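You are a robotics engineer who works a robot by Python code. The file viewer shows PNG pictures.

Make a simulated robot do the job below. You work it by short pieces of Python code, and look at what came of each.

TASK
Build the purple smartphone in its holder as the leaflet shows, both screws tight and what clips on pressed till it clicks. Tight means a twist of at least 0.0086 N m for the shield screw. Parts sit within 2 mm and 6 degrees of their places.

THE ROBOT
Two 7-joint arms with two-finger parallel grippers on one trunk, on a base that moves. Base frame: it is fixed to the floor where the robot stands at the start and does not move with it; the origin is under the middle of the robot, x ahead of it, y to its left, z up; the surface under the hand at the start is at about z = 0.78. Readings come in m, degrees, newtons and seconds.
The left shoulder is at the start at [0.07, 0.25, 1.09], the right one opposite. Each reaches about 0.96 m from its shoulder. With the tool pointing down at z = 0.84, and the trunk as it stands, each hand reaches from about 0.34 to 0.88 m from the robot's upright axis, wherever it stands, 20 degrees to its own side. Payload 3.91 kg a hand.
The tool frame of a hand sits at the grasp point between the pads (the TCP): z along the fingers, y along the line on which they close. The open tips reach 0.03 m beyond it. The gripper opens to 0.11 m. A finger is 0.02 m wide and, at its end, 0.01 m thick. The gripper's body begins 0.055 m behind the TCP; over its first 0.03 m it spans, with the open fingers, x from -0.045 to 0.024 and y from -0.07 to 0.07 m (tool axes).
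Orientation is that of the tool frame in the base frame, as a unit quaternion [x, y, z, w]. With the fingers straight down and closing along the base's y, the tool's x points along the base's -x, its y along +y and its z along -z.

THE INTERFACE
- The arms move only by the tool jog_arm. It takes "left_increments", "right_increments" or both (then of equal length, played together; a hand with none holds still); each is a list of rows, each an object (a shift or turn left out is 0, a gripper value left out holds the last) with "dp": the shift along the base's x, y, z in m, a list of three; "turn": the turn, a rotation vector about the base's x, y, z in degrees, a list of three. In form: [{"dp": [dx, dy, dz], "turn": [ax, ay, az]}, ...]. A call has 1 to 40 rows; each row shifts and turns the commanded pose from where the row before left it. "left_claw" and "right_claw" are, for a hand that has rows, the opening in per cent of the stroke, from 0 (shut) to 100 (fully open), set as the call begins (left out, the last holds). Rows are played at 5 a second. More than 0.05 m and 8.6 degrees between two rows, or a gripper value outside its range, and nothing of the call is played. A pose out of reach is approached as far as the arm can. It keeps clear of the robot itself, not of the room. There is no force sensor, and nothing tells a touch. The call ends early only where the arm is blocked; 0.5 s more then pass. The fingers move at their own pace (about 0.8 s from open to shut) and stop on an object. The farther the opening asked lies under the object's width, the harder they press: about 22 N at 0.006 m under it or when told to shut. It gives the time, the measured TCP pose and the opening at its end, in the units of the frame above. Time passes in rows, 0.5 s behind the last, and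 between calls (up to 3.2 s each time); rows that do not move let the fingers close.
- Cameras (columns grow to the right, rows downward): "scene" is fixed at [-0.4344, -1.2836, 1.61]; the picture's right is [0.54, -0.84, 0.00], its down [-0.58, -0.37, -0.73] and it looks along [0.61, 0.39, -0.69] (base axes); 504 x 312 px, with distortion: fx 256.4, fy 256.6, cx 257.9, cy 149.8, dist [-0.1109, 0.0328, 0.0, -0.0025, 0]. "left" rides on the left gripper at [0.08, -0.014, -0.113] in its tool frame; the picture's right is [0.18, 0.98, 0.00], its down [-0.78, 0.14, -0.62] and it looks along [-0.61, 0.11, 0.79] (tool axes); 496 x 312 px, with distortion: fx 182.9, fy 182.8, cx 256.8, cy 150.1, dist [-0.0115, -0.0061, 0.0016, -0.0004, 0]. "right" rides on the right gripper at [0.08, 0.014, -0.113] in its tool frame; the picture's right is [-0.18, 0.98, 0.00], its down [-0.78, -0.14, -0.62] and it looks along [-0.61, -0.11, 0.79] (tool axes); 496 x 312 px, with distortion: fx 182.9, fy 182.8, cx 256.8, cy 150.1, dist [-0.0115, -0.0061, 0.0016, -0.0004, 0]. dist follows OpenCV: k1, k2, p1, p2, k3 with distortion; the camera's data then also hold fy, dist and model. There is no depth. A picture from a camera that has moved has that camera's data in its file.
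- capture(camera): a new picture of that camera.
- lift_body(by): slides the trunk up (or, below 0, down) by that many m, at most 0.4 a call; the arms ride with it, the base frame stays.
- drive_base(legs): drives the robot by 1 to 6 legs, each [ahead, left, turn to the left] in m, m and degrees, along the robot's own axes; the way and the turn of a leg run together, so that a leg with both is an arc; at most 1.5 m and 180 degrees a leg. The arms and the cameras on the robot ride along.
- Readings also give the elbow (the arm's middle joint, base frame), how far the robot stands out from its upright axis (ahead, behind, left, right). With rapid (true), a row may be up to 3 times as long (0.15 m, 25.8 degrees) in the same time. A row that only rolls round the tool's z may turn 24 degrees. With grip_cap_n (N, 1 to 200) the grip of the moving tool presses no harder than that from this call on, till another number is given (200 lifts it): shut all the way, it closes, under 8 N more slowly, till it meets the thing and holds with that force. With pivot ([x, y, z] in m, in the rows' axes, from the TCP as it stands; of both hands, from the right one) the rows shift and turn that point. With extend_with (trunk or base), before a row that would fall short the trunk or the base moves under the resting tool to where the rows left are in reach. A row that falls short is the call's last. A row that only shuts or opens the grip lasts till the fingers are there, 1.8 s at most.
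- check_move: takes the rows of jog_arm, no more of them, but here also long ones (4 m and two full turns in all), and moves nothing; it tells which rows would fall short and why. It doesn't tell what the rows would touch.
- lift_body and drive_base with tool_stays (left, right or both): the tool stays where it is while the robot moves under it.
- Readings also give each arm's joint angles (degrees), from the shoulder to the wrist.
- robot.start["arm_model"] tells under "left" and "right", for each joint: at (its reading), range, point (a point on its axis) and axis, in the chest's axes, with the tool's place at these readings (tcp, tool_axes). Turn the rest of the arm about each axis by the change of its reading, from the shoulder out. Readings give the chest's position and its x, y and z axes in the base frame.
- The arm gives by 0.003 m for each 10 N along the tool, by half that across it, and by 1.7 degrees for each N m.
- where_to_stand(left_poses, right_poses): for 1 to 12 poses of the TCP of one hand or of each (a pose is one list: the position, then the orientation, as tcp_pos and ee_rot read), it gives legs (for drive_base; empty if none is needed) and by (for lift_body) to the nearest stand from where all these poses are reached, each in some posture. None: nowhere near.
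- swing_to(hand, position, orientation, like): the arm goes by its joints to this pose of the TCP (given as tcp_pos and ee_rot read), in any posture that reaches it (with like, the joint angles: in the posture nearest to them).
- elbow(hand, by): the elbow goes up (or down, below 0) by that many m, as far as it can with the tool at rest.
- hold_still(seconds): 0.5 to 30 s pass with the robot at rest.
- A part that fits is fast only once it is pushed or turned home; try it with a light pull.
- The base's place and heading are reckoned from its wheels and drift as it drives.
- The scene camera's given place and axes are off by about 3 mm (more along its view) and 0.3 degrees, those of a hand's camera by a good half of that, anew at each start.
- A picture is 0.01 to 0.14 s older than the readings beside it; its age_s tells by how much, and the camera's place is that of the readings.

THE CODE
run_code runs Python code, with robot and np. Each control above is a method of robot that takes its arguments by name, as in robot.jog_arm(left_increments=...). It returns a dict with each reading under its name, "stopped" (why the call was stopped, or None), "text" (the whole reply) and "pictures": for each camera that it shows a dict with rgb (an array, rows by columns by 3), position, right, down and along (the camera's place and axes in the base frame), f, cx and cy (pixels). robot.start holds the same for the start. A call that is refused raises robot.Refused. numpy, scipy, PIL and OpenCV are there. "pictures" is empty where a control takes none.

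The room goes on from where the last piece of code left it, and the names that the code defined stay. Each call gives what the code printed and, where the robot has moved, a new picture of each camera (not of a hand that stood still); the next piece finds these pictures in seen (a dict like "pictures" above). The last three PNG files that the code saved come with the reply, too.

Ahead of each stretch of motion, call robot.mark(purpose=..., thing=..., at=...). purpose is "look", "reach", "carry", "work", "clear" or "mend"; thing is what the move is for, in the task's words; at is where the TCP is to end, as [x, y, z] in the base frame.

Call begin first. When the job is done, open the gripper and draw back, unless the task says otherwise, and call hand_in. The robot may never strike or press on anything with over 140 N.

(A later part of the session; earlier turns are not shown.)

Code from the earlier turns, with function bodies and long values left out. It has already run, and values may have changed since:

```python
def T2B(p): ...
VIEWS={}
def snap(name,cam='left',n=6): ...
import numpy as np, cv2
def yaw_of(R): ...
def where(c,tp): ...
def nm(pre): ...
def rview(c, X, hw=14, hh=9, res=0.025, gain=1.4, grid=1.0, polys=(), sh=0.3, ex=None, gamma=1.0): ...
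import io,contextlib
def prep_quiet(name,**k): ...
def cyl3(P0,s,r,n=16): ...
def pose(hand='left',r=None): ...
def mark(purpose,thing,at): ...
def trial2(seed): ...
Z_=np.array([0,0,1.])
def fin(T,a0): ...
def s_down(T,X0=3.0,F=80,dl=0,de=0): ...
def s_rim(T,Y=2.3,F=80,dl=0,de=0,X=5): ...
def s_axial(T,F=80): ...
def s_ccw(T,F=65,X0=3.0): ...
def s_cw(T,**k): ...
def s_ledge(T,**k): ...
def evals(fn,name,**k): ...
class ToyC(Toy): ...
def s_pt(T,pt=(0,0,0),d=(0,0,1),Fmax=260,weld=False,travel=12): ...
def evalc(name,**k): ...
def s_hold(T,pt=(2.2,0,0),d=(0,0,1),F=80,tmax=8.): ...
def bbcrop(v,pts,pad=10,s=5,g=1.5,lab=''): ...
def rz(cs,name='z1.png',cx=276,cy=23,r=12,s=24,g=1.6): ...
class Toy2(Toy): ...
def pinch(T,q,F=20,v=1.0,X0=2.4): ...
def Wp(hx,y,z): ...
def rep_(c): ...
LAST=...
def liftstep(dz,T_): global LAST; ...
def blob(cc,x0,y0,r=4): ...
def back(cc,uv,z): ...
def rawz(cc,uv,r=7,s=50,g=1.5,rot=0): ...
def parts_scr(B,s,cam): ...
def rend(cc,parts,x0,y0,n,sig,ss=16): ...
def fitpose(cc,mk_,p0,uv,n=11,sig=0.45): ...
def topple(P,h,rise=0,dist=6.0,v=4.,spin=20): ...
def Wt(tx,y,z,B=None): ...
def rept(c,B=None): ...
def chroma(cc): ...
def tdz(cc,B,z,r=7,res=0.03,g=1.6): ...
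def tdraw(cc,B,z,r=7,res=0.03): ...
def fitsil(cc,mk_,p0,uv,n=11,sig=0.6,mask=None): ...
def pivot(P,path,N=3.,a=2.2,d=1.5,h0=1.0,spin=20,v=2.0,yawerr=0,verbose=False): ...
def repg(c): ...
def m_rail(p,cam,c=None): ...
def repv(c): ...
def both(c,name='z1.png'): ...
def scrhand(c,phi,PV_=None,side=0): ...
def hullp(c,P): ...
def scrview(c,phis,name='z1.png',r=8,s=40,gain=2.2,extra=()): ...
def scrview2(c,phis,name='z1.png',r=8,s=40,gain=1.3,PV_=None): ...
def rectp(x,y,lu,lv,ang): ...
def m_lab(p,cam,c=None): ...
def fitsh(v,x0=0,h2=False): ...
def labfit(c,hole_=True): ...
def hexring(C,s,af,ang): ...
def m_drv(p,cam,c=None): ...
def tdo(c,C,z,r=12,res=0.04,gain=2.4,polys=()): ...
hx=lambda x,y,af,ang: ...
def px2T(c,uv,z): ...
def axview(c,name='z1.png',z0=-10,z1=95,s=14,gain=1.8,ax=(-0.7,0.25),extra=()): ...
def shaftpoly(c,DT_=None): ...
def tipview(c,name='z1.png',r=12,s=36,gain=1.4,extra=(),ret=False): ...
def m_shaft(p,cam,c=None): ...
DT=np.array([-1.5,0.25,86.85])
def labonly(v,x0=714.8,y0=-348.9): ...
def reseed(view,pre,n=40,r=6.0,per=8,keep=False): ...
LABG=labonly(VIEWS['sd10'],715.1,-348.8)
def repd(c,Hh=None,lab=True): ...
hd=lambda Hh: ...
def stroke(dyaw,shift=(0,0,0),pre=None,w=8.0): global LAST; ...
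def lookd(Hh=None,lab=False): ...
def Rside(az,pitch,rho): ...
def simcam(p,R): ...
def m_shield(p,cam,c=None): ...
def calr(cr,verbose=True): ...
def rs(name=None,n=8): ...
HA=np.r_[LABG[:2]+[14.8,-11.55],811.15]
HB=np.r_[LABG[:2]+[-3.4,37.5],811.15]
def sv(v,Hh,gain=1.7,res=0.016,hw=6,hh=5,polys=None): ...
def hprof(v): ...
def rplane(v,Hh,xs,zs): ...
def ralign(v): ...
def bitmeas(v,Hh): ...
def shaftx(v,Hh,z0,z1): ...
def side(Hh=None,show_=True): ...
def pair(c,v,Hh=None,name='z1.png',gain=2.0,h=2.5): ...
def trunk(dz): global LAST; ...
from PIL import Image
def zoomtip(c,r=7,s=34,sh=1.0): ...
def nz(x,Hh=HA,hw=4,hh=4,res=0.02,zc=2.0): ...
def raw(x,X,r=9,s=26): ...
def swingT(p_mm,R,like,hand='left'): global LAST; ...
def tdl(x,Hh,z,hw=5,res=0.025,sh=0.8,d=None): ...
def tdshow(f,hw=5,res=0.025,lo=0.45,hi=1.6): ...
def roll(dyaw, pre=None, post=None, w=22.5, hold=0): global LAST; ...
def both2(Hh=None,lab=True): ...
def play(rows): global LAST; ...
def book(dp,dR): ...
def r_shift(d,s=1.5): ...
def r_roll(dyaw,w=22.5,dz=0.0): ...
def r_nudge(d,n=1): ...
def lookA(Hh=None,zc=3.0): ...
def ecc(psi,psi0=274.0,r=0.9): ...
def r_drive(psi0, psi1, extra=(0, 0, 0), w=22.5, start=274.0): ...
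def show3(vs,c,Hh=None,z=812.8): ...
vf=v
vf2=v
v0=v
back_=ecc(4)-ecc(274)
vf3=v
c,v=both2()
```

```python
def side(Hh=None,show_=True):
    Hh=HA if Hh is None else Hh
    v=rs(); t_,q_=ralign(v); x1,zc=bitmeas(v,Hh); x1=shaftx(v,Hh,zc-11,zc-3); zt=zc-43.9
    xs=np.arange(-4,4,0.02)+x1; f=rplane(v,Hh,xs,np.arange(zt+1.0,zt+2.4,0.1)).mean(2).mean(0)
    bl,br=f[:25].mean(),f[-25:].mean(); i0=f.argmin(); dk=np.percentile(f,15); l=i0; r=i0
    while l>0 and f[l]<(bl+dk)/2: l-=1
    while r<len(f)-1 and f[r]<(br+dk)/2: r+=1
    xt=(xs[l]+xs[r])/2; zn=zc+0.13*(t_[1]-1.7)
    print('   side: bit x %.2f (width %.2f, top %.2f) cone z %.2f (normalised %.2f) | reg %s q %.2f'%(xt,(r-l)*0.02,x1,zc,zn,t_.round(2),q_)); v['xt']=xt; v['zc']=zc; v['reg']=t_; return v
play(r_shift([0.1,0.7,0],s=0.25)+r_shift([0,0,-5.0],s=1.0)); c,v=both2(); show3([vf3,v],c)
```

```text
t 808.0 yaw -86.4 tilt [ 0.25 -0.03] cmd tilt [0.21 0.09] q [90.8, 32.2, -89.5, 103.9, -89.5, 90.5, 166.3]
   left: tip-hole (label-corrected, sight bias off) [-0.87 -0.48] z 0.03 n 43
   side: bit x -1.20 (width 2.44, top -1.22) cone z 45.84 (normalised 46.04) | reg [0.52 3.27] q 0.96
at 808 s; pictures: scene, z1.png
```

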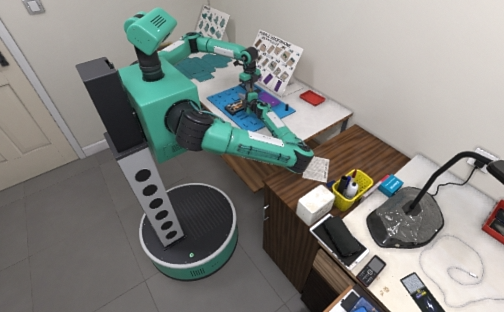

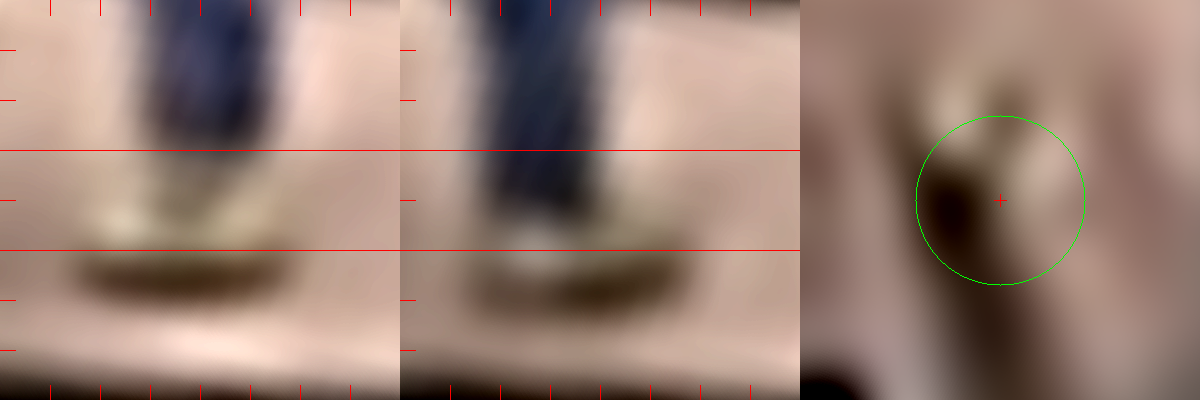

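```python
play(r_shift([0.6,0.8,0],s=1.1)+r_drive(274,229,w=7.6)); c,v=both2(); show3([vf3,v],c)
```

```text
t 810.0 yaw -131.0 tilt [ 0.16 -0.03] cmd tilt [0.21 0.09] q [90.3, 32.2, -88.9, 103.6, -89.8, 91.0, 121.4]
   left: tip-hole (label-corrected, sight bias off) [-0.11  0.6 ] z -0.08 n 33
   side: bit x 0.03 (width 2.90, top 0.30) cone z 45.76 (normalised 45.95) | reg [0.73 3.15] q 0.97
at 810 s; pictures: scene, left, z1.png
```

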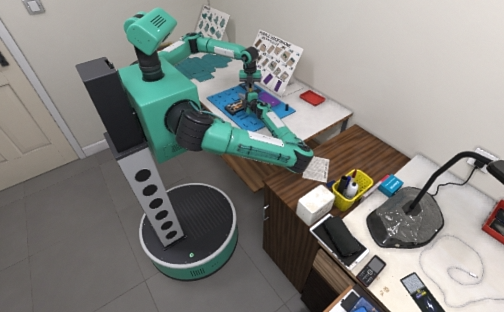

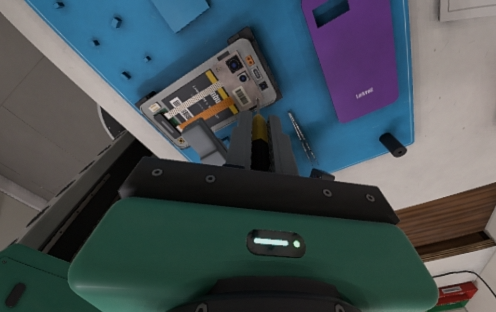

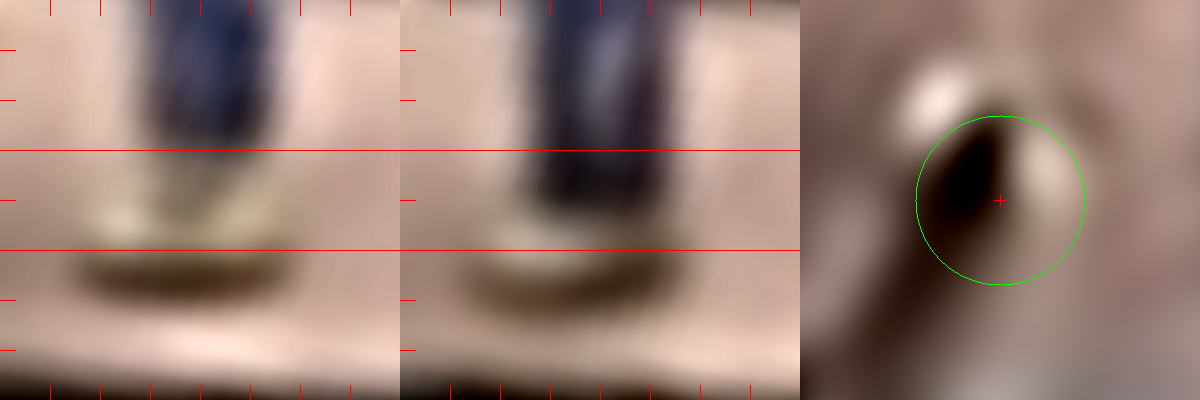

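```python
play(r_drive(229,184,extra=(-0.3,-0.2,-1.0),w=7.6)); c,v=both2(); v0=v
play(r_drive(184,139,w=7.6)); c,v=both2(); show3([vf3,v0,v],c)
```

```text
t 811.7 yaw -176.0 tilt [0.31 0.18] cmd tilt [0.21 0.09] q [90.6, 32.0, -89.3, 103.5, -89.8, 90.8, 76.5]
   left: tip-hole (label-corrected, sight bias off) [0.32 0.27] z 0.63 n 25
   side: bit x 0.54 (width 2.52, top 0.90) cone z 45.79 (normalised 45.99) | reg [0.69 3.21] q 0.97
t 813.5 yaw 139.0 tilt [ 0.81 -0.04] cmd tilt [0.21 0.09] q [90.2, 31.9, -88.9, 103.7, -90.4, 91.0, 31.8]
   left: tip-hole (label-corrected, sight bias off) [-1.43  0.38] z 0.96 n 19
   side: bit x 0.83 (width 2.78, top 0.76) cone z 45.89 (normalised 46.08) | reg [0.54 3.23] q 0.97
at 813 s; pictures: scene, left, z1.png
```

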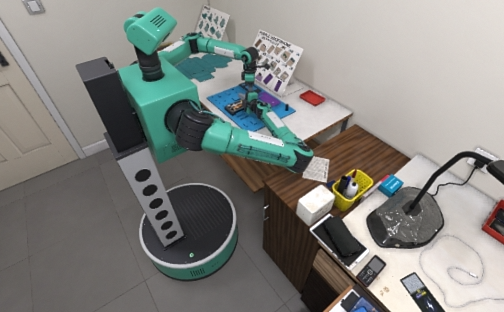

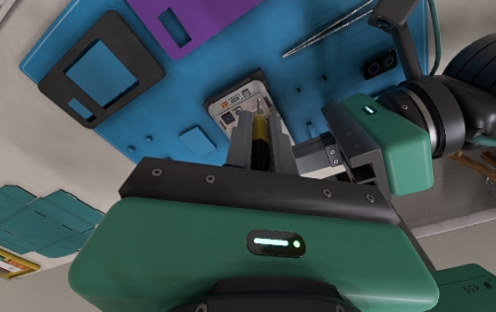

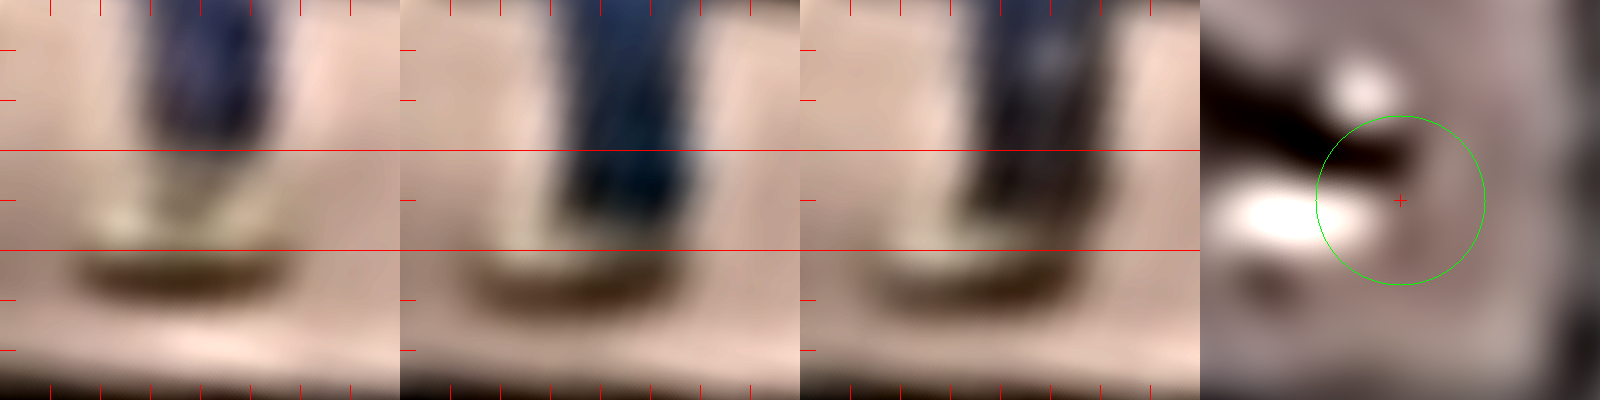

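```python
def headx(v,Hh):
    z0=0.35-0.13*(v['reg'][1]-1.7); xs=np.arange(-4.2,4.2,0.02); f=rplane(v,Hh,xs,np.arange(z0-0.1,z0+0.35,0.05)).mean(2).mean(0)
    bl,br=f[:30].mean(),f[-30:].mean(); dk=np.percentile(f,25)
    l=np.where(f<(bl+dk)/2)[0][0]; r=np.where(f<(br+dk)/2)[0][-1]; return (xs[l]+xs[r])/2,(r-l)*0.02
BT=np.array([1.15,-0.3,0.0]); DLAB=[np.array([0,-0.25])]
def meas(Hh=None,hv=0.45,hx=None,quiet=False):
    Hh=HA if Hh is None else Hh
    c=prep_quiet(nm('sd'),contact=True,search=0.003)
    with contextlib.redirect_stdout(io.StringIO()): d=(labonly(c,*LABG[:2])-LABG)[:2]; v=side(Hh)
    ok=np.linalg.norm(d-DLAB[0])<0.7
    if not ok: d=DLAB[0]
    c['d']=d; e=(where(c,DT+BT)-Hh)[:2]-d; c['e']=e; h_,w_=headx(v,Hh); zn=v['zc']+0.13*(v['reg'][1]-1.7)
    hx_=(h_ if hx is None else hx); err=np.array([v['xt']-hx_,e[1]-hv])
    if not quiet: print('   yaw %.0f | bit x %.2f head x %.2f (w %.1f) left %s%s | err %s | cone z %.2f | reg %s'%(yaw_of(c['R'])%360,v['xt'],h_,w_,e.round(2),'' if ok else '?',err.round(2),zn,v['reg'].round(2)))
    return c,v,err,zn
for k in [k for k in VIEWS if k.startswith('Rs')][-4:]:
    if 'reg' in VIEWS[k]: print(headx(VIEWS[k],HA))
c,v,err,zn=meas()
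```

```text
(np.float64(-0.4000000000000812), np.float64(4.36))
(np.float64(-0.4400000000000803), np.float64(4.2))
(np.float64(-0.3700000000000818), np.float64(4.22))
(np.float64(-0.26000000000008416), np.float64(4.04))
   yaw 139 | bit x 0.82 head x -0.27 (w 4.1) left [ 0.92 -0.02]? | err [ 1.09 -0.47] | cone z 46.09 | reg [0.54 3.23]
at 813 s; pictures: none, as the robot has not moved
```

```python
PSI=[139.0]; TR_=[]
def seek(n,step=22.5,g=0.6,Hh=None,hx=-0.38,hv=0.45,zdrop=45.65,err=None,start=274.0):
    global c,v
    for i in range(n):
        if err is None: c,v,err,zn=meas(Hh,hv,hx,quiet=True)
        a=PSI[0]; b=a-step
        if b<-56: print('wrist at its end'); break
        d=-(ecc(b,start)-ecc(a,start))-g*np.r_[np.clip(err,-1.5,1.5),0]
        with contextlib.redirect_stdout(io.StringIO()): play(r_shift(d,s=2)+r_roll(-step,w=7.6))
        if LAST['stopped']: print(LAST['stopped']); break
        PSI[0]=b; c,v,err,zn=meas(Hh,hv,hx); TR_.append((b,err,zn,c,v))
        if zn<zdrop or np.hypot(*err)>1.7: print('stop'); break
    show3([t[4] for t in TR_[-3:]],c,Hh)
seek(4)
```

```text
yaw 117 | bit x 0.37 head x 0.01 (w 3.4) left [ 0.36 -0.06]? | err [ 0.75 -0.51] | cone z 46.00 | reg [0.57 3.14]
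   yaw 94 | bit x 0.22 head x -0.12 (w 3.6) left [-0.02 -0.01] | err [ 0.6  -0.46] | cone z 46.08 | reg [0.56 3.12]
   yaw 72 | bit x -0.40 head x -0.10 (w 3.5) left [-0.55  0.37] | err [-0.02 -0.08] | cone z 45.94 | reg [0.57 3.14]
   yaw 49 | bit x -0.54 head x -0.34 (w 4.2) left [-0.66  0.34] | err [-0.16 -0.11] | cone z 46.05 | reg [0.61 2.98]
at 818 s; pictures: scene, left, z1.png
```

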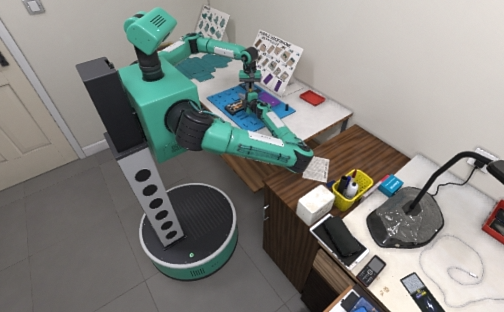

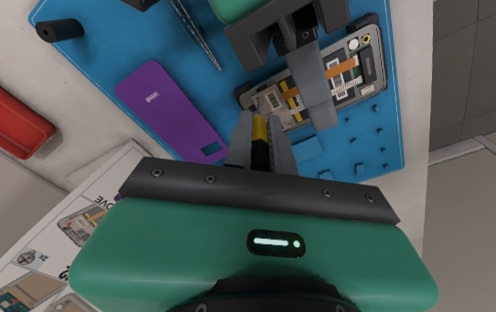

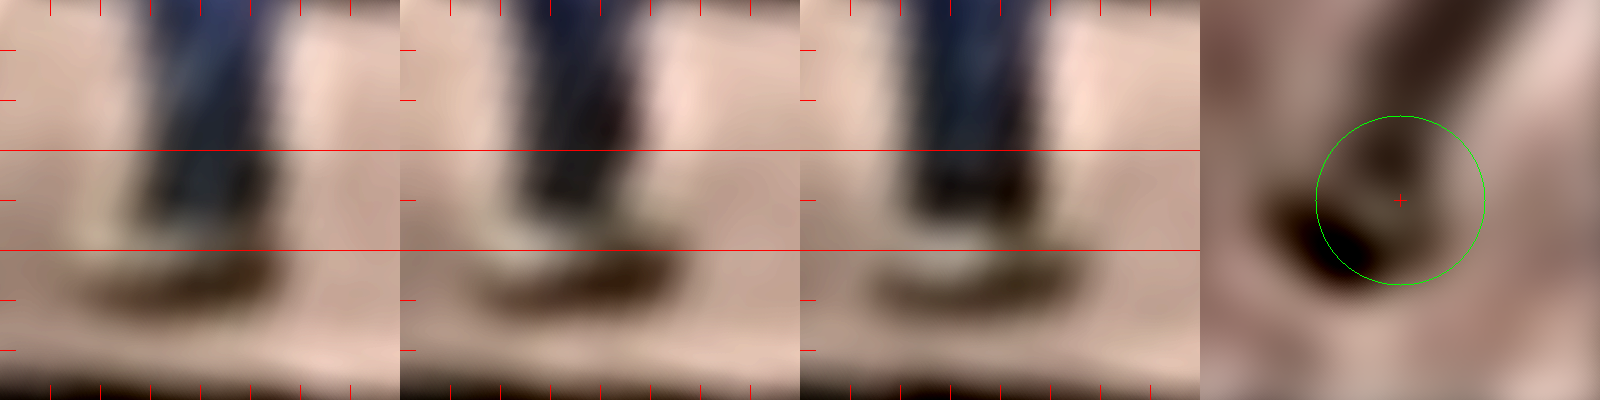

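```python
seek(4)
```

```text
yaw 27 | bit x -0.89 head x -0.30 (w 4.1) left [-0.84  0.08] | err [-0.51 -0.37] | cone z 46.14 | reg [0.74 3.01]
   yaw 4 | bit x -1.13 head x -0.38 (w 4.0) left [-0.96  0.04] | err [-0.75 -0.41] | cone z 46.07 | reg [0.56 3.17]
   yaw 342 | bit x -1.08 head x -0.39 (w 4.0) left [-1.42  0.21] | err [-0.7  -0.24] | cone z 46.03 | reg [0.68 3.16]
   yaw 319 | bit x -0.65 head x -0.33 (w 4.2) left [-0.71  0.29] | err [-0.27 -0.16] | cone z 45.97 | reg [0.72 2.92]
at 823 s; pictures: scene, left, z1.png
```

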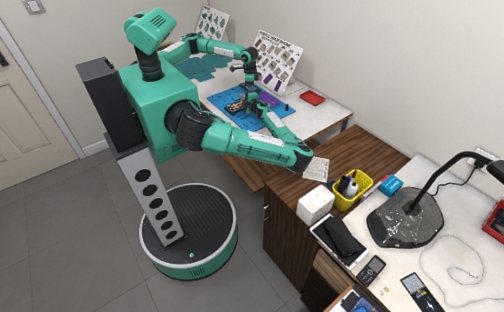

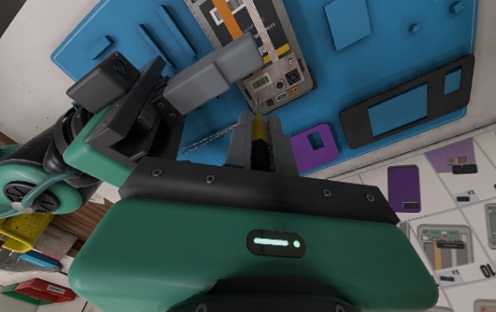

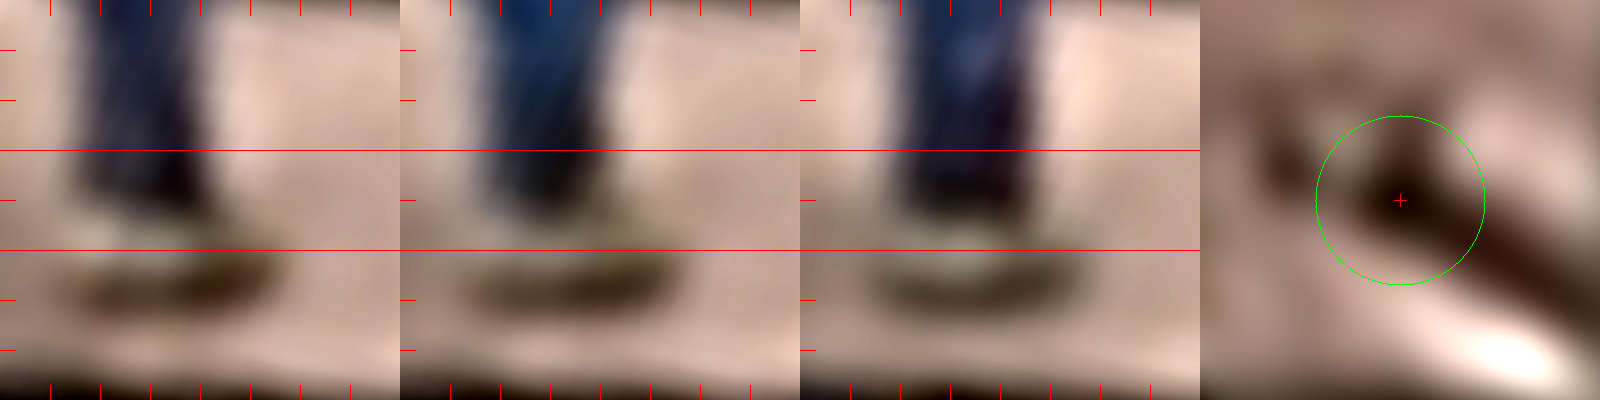

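```python
FR=[]
def frrec(cmd):
    c,v,err,zn=meas(None,0.45,-0.38,quiet=True); x1=shaftx(v,HA,v['zc']-11,v['zc']-3); p,Rm=pose('left')
    print('cmd %+.1f | bit x %.2f top %.2f | hand u %.2f (rep %.2f) tilt loc %s rep %s | cone %.2f | reg %s d %s'%(cmd,v['xt'],x1,c['p'][0]*1e3,p[0]*1e3,np.degrees(c['R'][:2,2]).round(2),np.degrees(Rm[:2,2]).round(2),zn,v['reg'].round(2),c['d'].round(2))); FR.append((cmd,c,v)); return v['xt']
x0=frrec(0); tot=0
for i in range(5):
    with contextlib.redirect_stdout(io.StringIO()): play(r_shift([0.8,0,0],s=0.4))
    tot+=0.8; x=frrec(tot)
    if x-x0>0.55: break
```

```text
cmd +0.0 | bit x -0.65 top -0.88 | hand u 728.61 (rep 728.33) tilt loc [ 0.24 -0.11] rep [ 0.09 -0.13] | cone 45.97 | reg [0.72 2.92] d [-0.02 -0.24]
cmd +0.8 | bit x -0.79 top -0.96 | hand u 728.71 (rep 728.40) tilt loc [ 0.17 -0.32] rep [ 0.05 -0.36] | cone 45.84 | reg [0.84 3.19] d [-0.02 -0.29]
cmd +1.6 | bit x -0.73 top -0.60 | hand u 729.25 (rep 728.12) tilt loc [-0.17 -0.05] rep [-0.36 -0.05] | cone 45.89 | reg [1.05 2.81] d [-0.07 -0.31]
cmd +2.4 | bit x -0.22 top -0.14 | hand u 729.71 (rep 729.54) tilt loc [-0.06 -0.31] rep [-0.29 -0.29] | cone 45.75 | reg [0.84 3.34] d [-0.06 -0.33]
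cmd +3.2 | bit x -0.21 top -0.06 | hand u 729.91 (rep 729.73) tilt loc [-0.17 -0.12] rep [-0.49 -0.14] | cone 45.90 | reg [1.21 2.7 ] d [-0.06 -0.27]
cmd +4.0 | bit x -0.05 top 0.28 | hand u 730.65 (rep 731.18) tilt loc [-0.25  0.06] rep [-0.58 -0.  ] | cone 46.07 | reg [1.16 2.87] d [-0.04 -0.23]
at 826 s; pictures: scene
```

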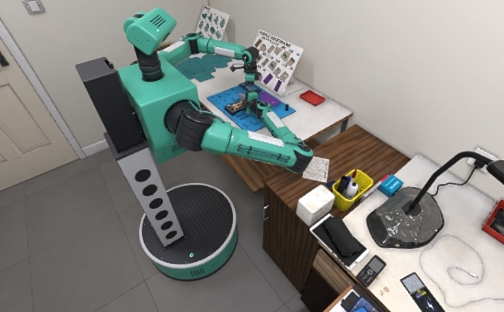

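```python
for i in range(2):
    with contextlib.redirect_stdout(io.StringIO()): play(r_shift([0.8,0,0],s=0.4))
    tot+=0.8; x=frrec(tot)
    if x>0.45: break
show3([FR[0][2],FR[3][2],FR[-1][2]],FR[-1][1])
```

```text
cmd +4.8 | bit x 0.80 top 1.14 | hand u 731.51 (rep 731.88) tilt loc [-0.09 -0.07] rep [-0.38 -0.16] | cone 45.97 | reg [1.13 3.13] d [-0.05 -0.23]
at 827 s; pictures: scene, z1.png
```

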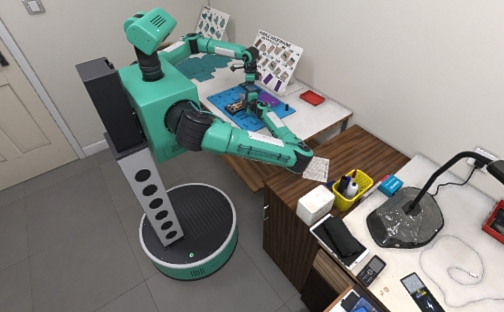

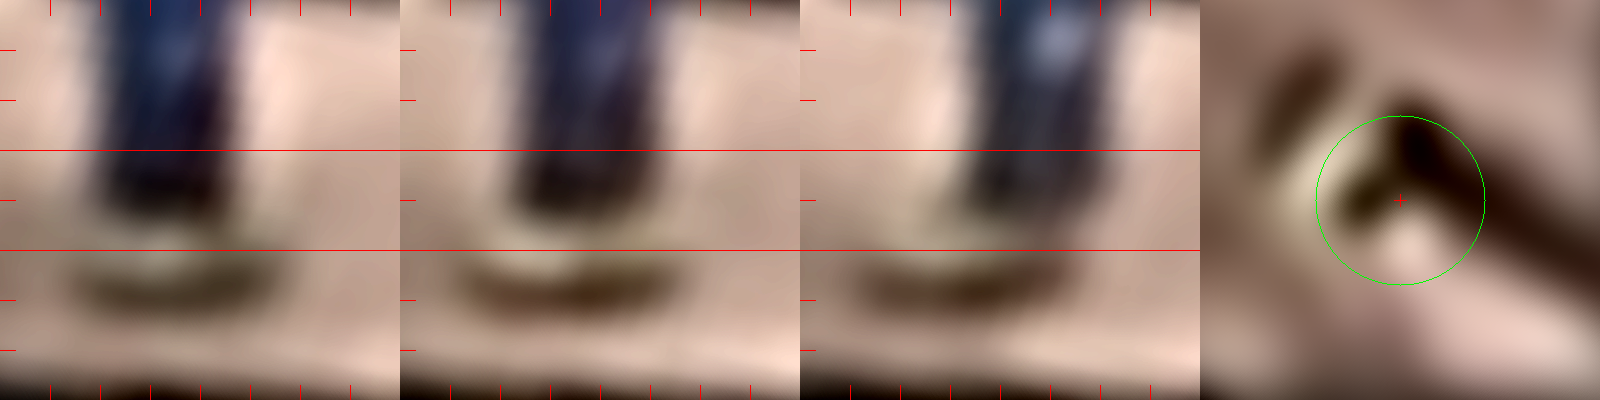

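```python
play(r_shift([-3.6,0,-0.0],s=3.6)+r_shift([-1.0,0,10.0],s=5)); trunk(1.2); c,v,err,zn=meas(None,0.45,-0.38)
c2=snap(nm('top'),n=16); c2.update({k:c[k] for k in ('position','right','down','along')})
f,d=tdl(c2,HA,812.4,d=c['d'],sh=1.0,hw=4,res=0.02); 
v2=rs(n=16); ralign(v2)
Image.fromarray(np.hstack([nz(v2),tdshow(f,hw=4,res=0.02,lo=0.55,hi=1.45)])).save('z1.png')
```

```text
t 827.7 yaw -41.3 tilt [0.13 0.09] cmd tilt [0.21 0.09] q [91.1, 32.3, -89.0, 104.0, -89.0, 91.3, -148.4]
trunk 1.2 t 828.2 None [0.0188, -0.4989, 1.0796] [91.2, 32.4, -88.9, 104.0, -89.0, 91.4, -148.5]
   yaw 319 | bit x -1.99 head x -0.32 (w 4.0) left [-1.39  2.68] | err [-1.61  2.23] | cone z 51.31 | reg [1.21 1.67]
at 828 s; pictures: scene, left, z1.png
```

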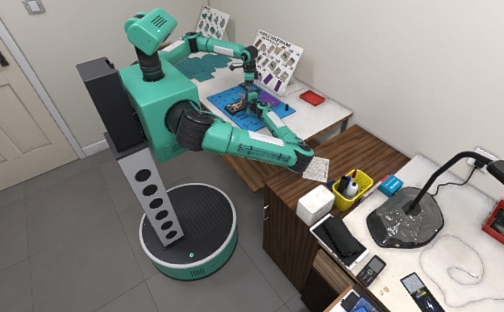

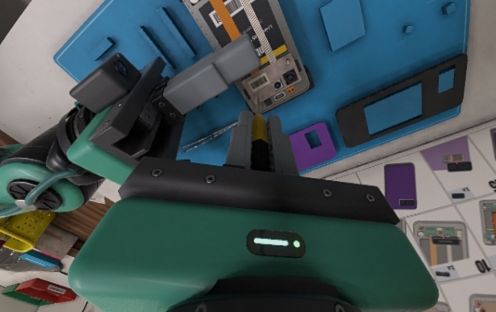

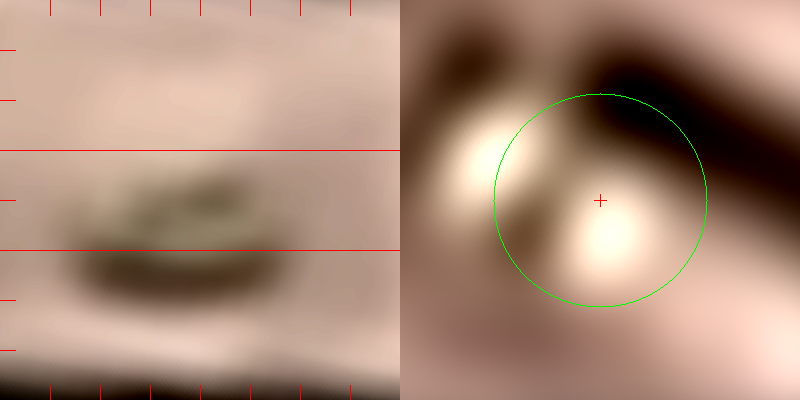

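```python
play(r_roll(233,w=23.3)+r_shift([2.4,-2.3,-4.0],s=1.5)); PSI[0]=192.0; c,v,err,zn=meas(None,0.45,-0.38); show3([v],c)
```

```text
t 831.2 yaw -168.0 tilt [-0.17  0.19] cmd tilt [0.21 0.09] q [91.1, 32.1, -89.9, 103.6, -89.1, 90.4, 84.5]
   yaw 192 | bit x 0.27 head x -0.20 (w 4.1) left [-0.85  1.04] | err [0.65 0.59] | cone z 47.36 | reg [0.88 1.81]
at 831 s; pictures: scene, left, z1.png
```

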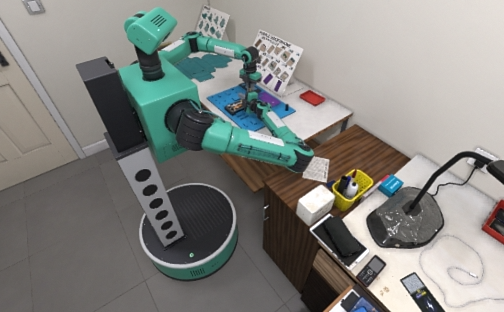

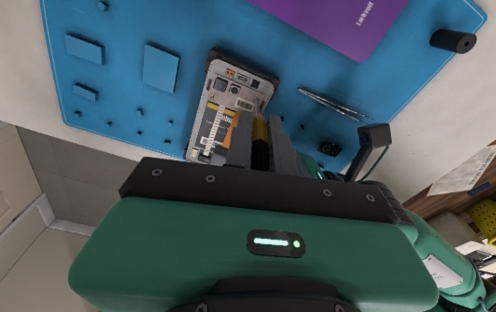

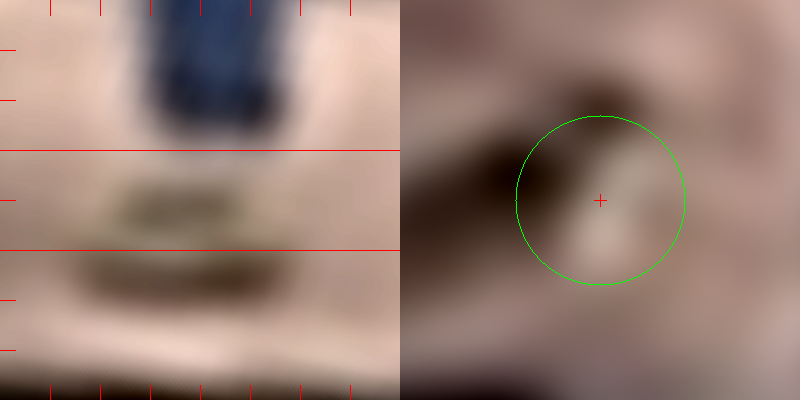

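```python
BT=np.array([2.2,-0.3,0.0])
trunk(-1.6); c,v,err,zn=meas(None,0.45,-0.35); v0=v
d=-np.clip(err,-1.2,1.2)*0.9
play(r_shift([d[0],d[1],-0.3],s=0.25)); c,v,err,zn=meas(None,0.45,-0.35); show3([v0,v],c)
```

```text
trunk -1.6 t 832.0 None [0.0188, -0.498, 1.0797] [92.1, 32.0, -90.9, 103.4, -88.5, 89.8, 84.3]
   yaw 192 | bit x 1.12 head x -0.38 (w 4.6) left [1.28 1.23] | err [1.47 0.78] | cone z 45.99 | reg [0.86 3.94]
t 833.3 yaw -168.0 tilt [0.19 0.17] cmd tilt [0.21 0.09] q [92.1, 32.1, -90.9, 103.8, -88.6, 89.8, 84.8]
   yaw 192 | bit x -0.77 head x -0.42 (w 4.2) left [-0.56  0.89] | err [-0.42  0.44] | cone z 46.03 | reg [0.83 3.91]
at 833 s; pictures: scene, z1.png
```

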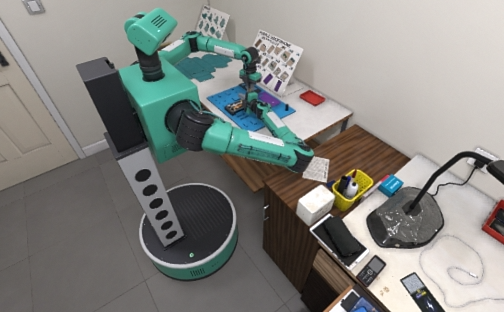

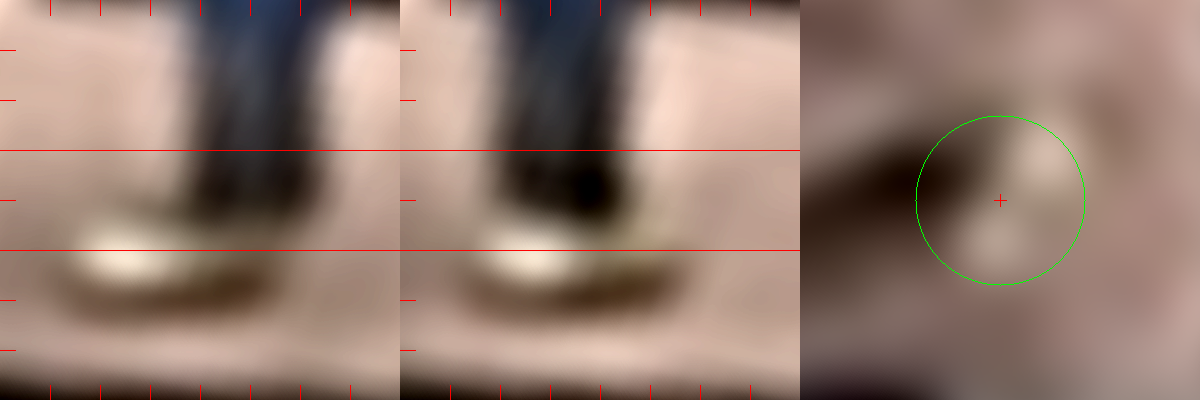

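```python
play(r_shift([0.45,-0.35,-0.8],s=0.25)); c,v,err,zn=meas(None,0.45,-0.38); show3([v],c)
```

```text
t 834.5 yaw -168.0 tilt [-0.06  0.22] cmd tilt [0.21 0.09] q [92.0, 31.9, -90.9, 103.5, -88.4, 89.9, 84.5]
   yaw 192 | bit x -0.58 head x -0.50 (w 4.4) left [-0.36  0.72] | err [-0.2   0.27] | cone z 46.14 | reg [0.82 3.85]
at 835 s; pictures: scene, z1.png
```

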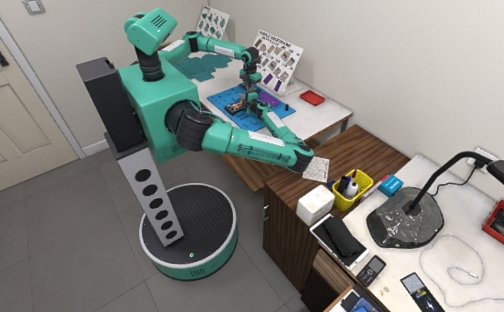

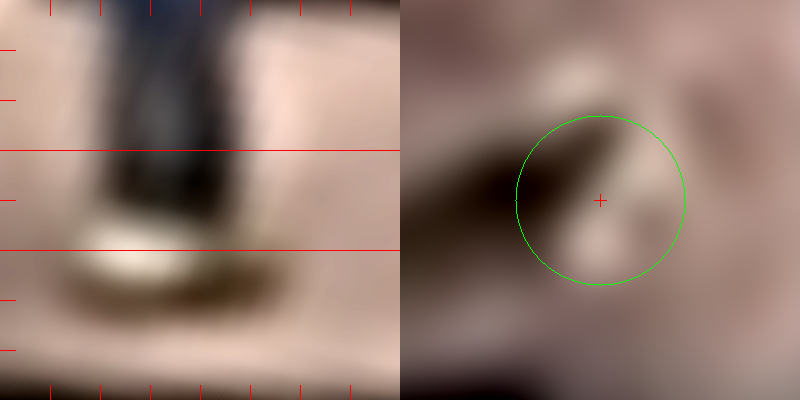

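```python
play(r_shift([0,0.1,-2.5],s=0.7)); c,v,err,zn=meas(None,0.45,-0.42); v0=v; vs=[v]
for i in range(3):
    if zn<45.65: break
    d=-0.5*np.clip(err,-1,1)
    with contextlib.redirect_stdout(io.StringIO()): play(r_shift([d[0],d[1],0],s=2)+r_roll(-9,w=3))
    PSI[0]-=9; c,v,err,zn=meas(None,0.45,-0.42); vs.append(v)
show3(vs[-3:],c)
```

```text
t 835.4 yaw -168.0 tilt [0.19 0.17] cmd tilt [0.21 0.09] q [92.0, 32.0, -90.9, 103.7, -88.7, 89.8, 84.7]
   yaw 192 | bit x -0.64 head x -0.49 (w 4.3) left [-0.38  0.6 ] | err [-0.22  0.15] | cone z 45.97 | reg [0.96 3.81]
   yaw 183 | bit x 0.28 head x -0.45 (w 4.4) left [ 0.6  -0.28] | err [ 0.7  -0.73] | cone z 46.14 | reg [1.   3.87]
   yaw 174 | bit x 0.23 head x 0.21 (w 3.1) left [0.66 0.16] | err [ 0.65 -0.29] | cone z 46.16 | reg [1.04 3.73]
   yaw 165 | bit x 0.06 head x -0.43 (w 4.2) left [ 0.51 -0.17]? | err [ 0.48 -0.62] | cone z 46.20 | reg [1.17 3.34]
at 839 s; pictures: scene, left, z1.png
```

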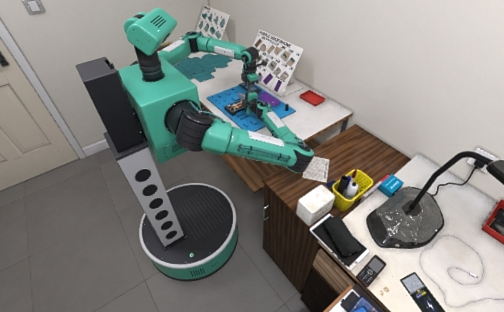

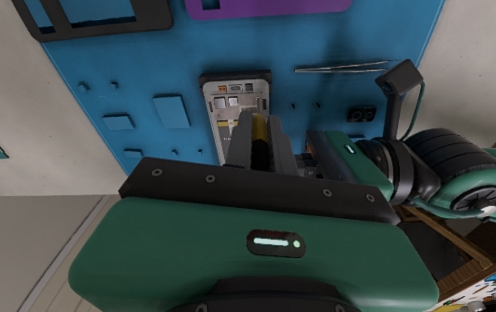

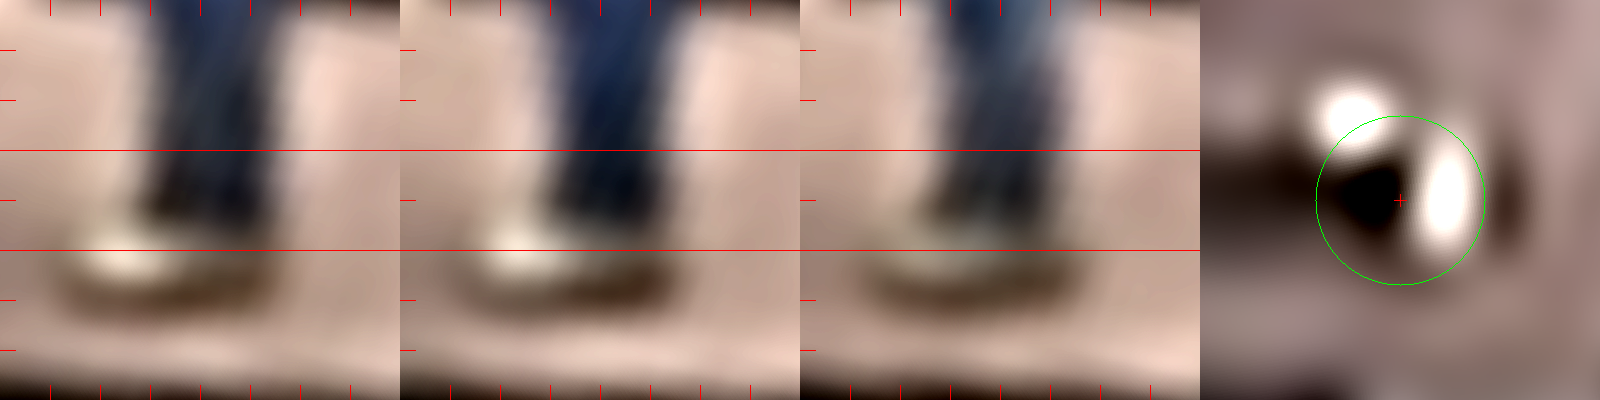

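```python
play(r_shift([-0.4,2.2,-5.4],s=1.2)); c,v,err,zn=meas(None,0.45,-0.42); vs=[v]
for i in range(4):
    if zn<45.4 or np.hypot(*err)>1.6: print('stop'); break
    d=-0.6*np.clip(err,-1.2,1.2)
    with contextlib.redirect_stdout(io.StringIO()): play(r_shift([d[0],d[1],0],s=2)+r_roll(-18,w=6))
    PSI[0]-=18; c,v,err,zn=meas(None,0.45,-0.42); vs.append(v)
show3(vs[-3:],c); print(LAST['left_finger_gap'],LAST['left_joint angles'])
```

```text
t 839.6 yaw 164.8 tilt [ 0.59 -0.56] cmd tilt [0.21 0.09] q [91.3, 32.4, -90.2, 103.9, -89.3, 89.5, 57.5]
   yaw 165 | bit x -0.04 head x -0.51 (w 4.2) left [ 0.54 -0.15]? | err [ 0.38 -0.6 ] | cone z 46.10 | reg [1.59 3.33]
   yaw 147 | bit x -0.12 head x -0.37 (w 4.1) left [0.13 0.21] | err [ 0.3  -0.24] | cone z 46.05 | reg [1.4  3.38]
   yaw 129 | bit x -0.21 head x -0.49 (w 4.3) left [0.1  0.65]? | err [0.21 0.2 ] | cone z 45.92 | reg [1.46 3.31]
   yaw 111 | bit x -0.79 head x -0.41 (w 4.1) left [-1.19  1.04] | err [-0.37  0.59] | cone z 46.07 | reg [1.34 3.31]
   yaw 93 | bit x -1.10 head x -0.44 (w 4.3) left [-1.24  0.78] | err [-0.68  0.33] | cone z 46.02 | reg [1.36 3.31]
0.0133 [91.1, 32.4, -90.1, 104.1, -89.6, 89.9, -14.5]
at 844 s; pictures: scene, left, z1.png
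```

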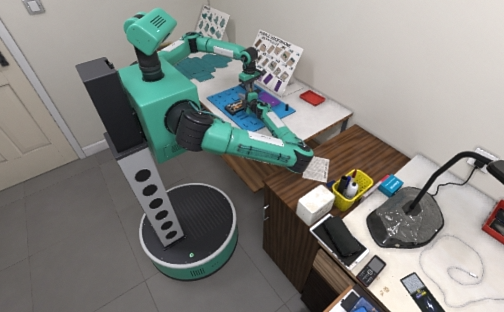

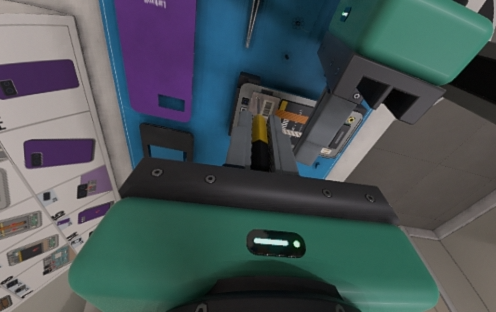

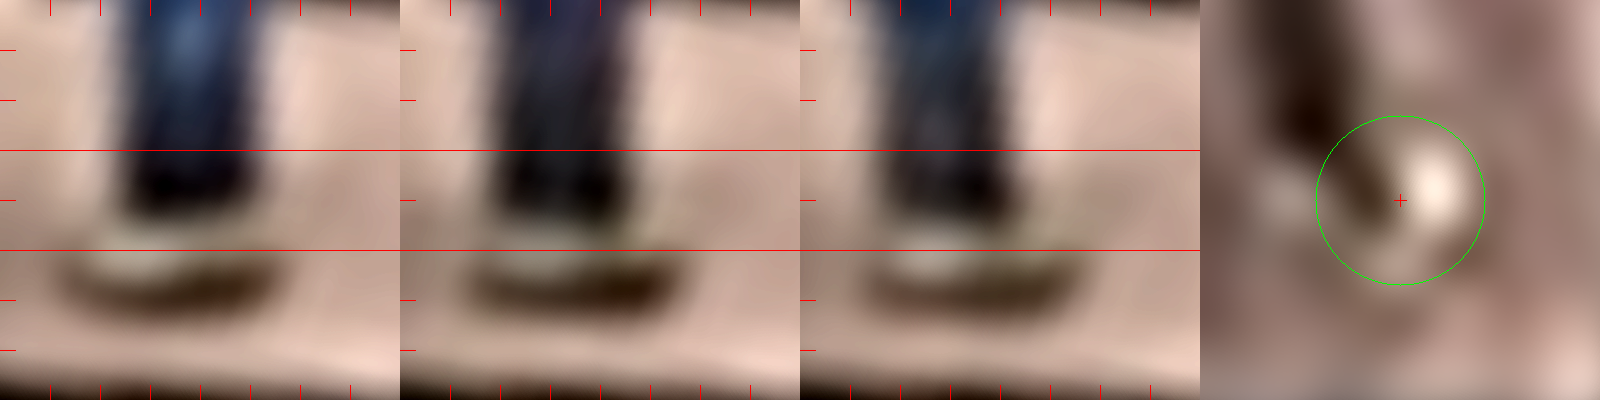

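```python
print('hand z above shield',c['p'][2]*1e3-811.15,'cone',v['zc'],'=> cone below TCP',c['p'][2]*1e3-811.15-v['zc'])
for k in ['sd_277','sd_283']: print(k,VIEWS[k]['p'][2]*1e3-811.15)
v2=rs(n=16); ralign(v2)
a=rview(v2,HB+[0,0,2],hw=10,hh=6,res=0.02,gain=1.7,sh=0.8,polys=[(cyl3(HB,Z_,1.25),(255,255,0))])
ks=[k for k in VIEWS if k.startswith('sd_') and 'd' in VIEWS[k]]
sel=[]
for y0 in (274,229,192,147):
    k=[k for k in ks if abs((yaw_of(VIEWS[k]['R'])-y0+180)%360-180)<4][-1]; sel.append(k)
ims=[]
for k in sel:
    x=VIEWS[k]; f,d=tdl(x,HB,813.2,hw=7,res=0.035,d=x['d']); im=(np.clip((f/np.median(f)-0.3)/1.4,0,1)*255).astype(np.uint8).copy(); cv2.drawMarker(im,(200,200),(255,0,0),cv2.MARKER_CROSS,12,1); cv2.putText(im,'%s yaw %.0f'%(k,yaw_of(x['R'])%360),(5,20),0,0.6,(255,255,0),1); ims.append(im)
Image.fromarray(a).save('z1.png'); Image.fromarray(np.hstack(ims)).save('z2.png')
```

```text
hand z above shield 85.62113555133885 cone 45.80642220526911 => cone below TCP 39.814713346069745
sd_277 89.2654330960313
sd_283 88.7464172110806
at 844 s; pictures: z1.png, z2.png
```

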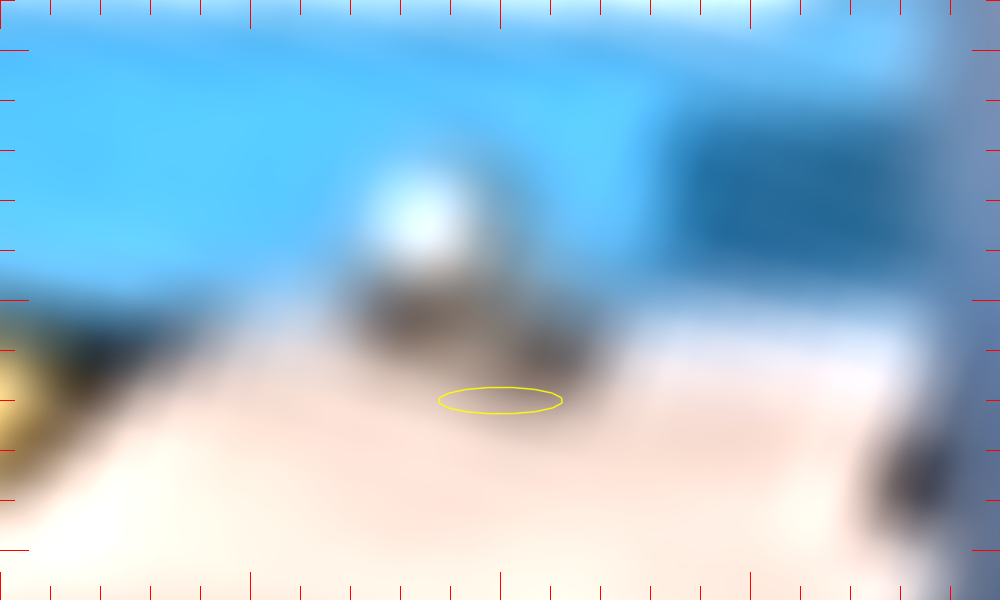

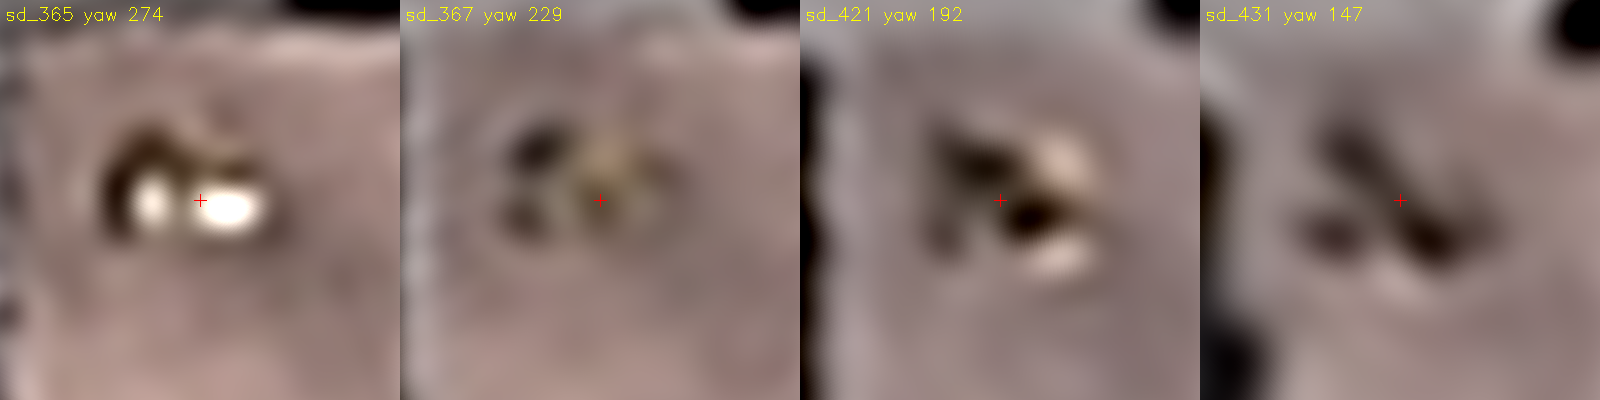

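```python
tipnow=HA+[-1.1,0.8+2.6,1.5-8.5]      # where the command points, load taken off
goal=HB+[-7.0,0.3,6.0]
mark('mend','shield screw',(goal+[0,0,86])*1e-3)
trunk(3.2); d=goal-tipnow-[0,0,3.2]; print(d)
rows=r_shift([0,-1.5,d[2]],s=6)
rr=r_roll(91,w=8.3); sh=np.array([d[0],d[1]+1.5,0.0]); book(sh,np.eye(3))
rows+=[dict(r,dp=T2B(sh*1e-3/len(rr)).tolist()) for r in rr]
play(rows); PSI[0]=184.0
def measB(show=True,z=813.0,res=0.02):
    c=prep_quiet(nm('sd'),contact=True,search=0.004)
    with contextlib.redirect_stdout(io.StringIO()): d=(labonly(c,*LABG[:2])-LABG)[:2]
    ok=np.linalg.norm(d-DLAB[0])<0.9
    if not ok: d=DLAB[0]
    c['d']=d; e=where(c,DT+BT)-HB-np.r_[d,0]; c['e']=e
    v=rs(n=12); t_,q_=ralign(v); v['reg']=t_; print('   left tip-HB %s%s n %d | reg %s'%(e.round(2),'' if ok else '?',len(c['obs']),t_.round(2)))
    if show:
        a=rview(v,HB+[0,0,3],hw=10,hh=6,res=res,gain=1.6,sh=0.8,polys=[(cyl3(HB,Z_,1.25),(255,255,0))])
        f,_=tdl(c,HB,z,hw=9,res=0.03,d=d); im=(np.clip((f/np.median(f)-0.3)/1.4,0,1)*255).astype(np.uint8).copy(); cv2.drawMarker(im,(300,300),(255,0,0),cv2.MARKER_CROSS,12,1)
        for k in range(-8,9): p=int(300+k/0.03); cv2.line(im,(p,0),(p,12),(255,0,0),1); cv2.line(im,(0,p),(12,p),(255,0,0),1)
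        Image.fromarray(np.hstack([a,im[:a.shape[0]]])).save('z1.png')
    return c,v
c,v=measB(); Image.fromarray(nz(v)).save('z2.png')
```

```text
trunk 3.2 t 844.9 None [0.0176, -0.4987, 1.0803] [91.1, 32.3, -90.1, 103.9, -89.3, 90.1, -14.7]
[-24.1   45.95   9.8 ]
t 848.0 yaw -176.0 tilt [0.11 0.02] cmd tilt [0.21 0.09] q [93.2, 39.9, -91.2, 111.0, -87.8, 89.9, 76.1]
   left tip-HB [-7.57 -0.74  3.84] n 26 | reg [0.2  0.08]
at 848 s; pictures: scene, right, left, z1.png, z2.png
```

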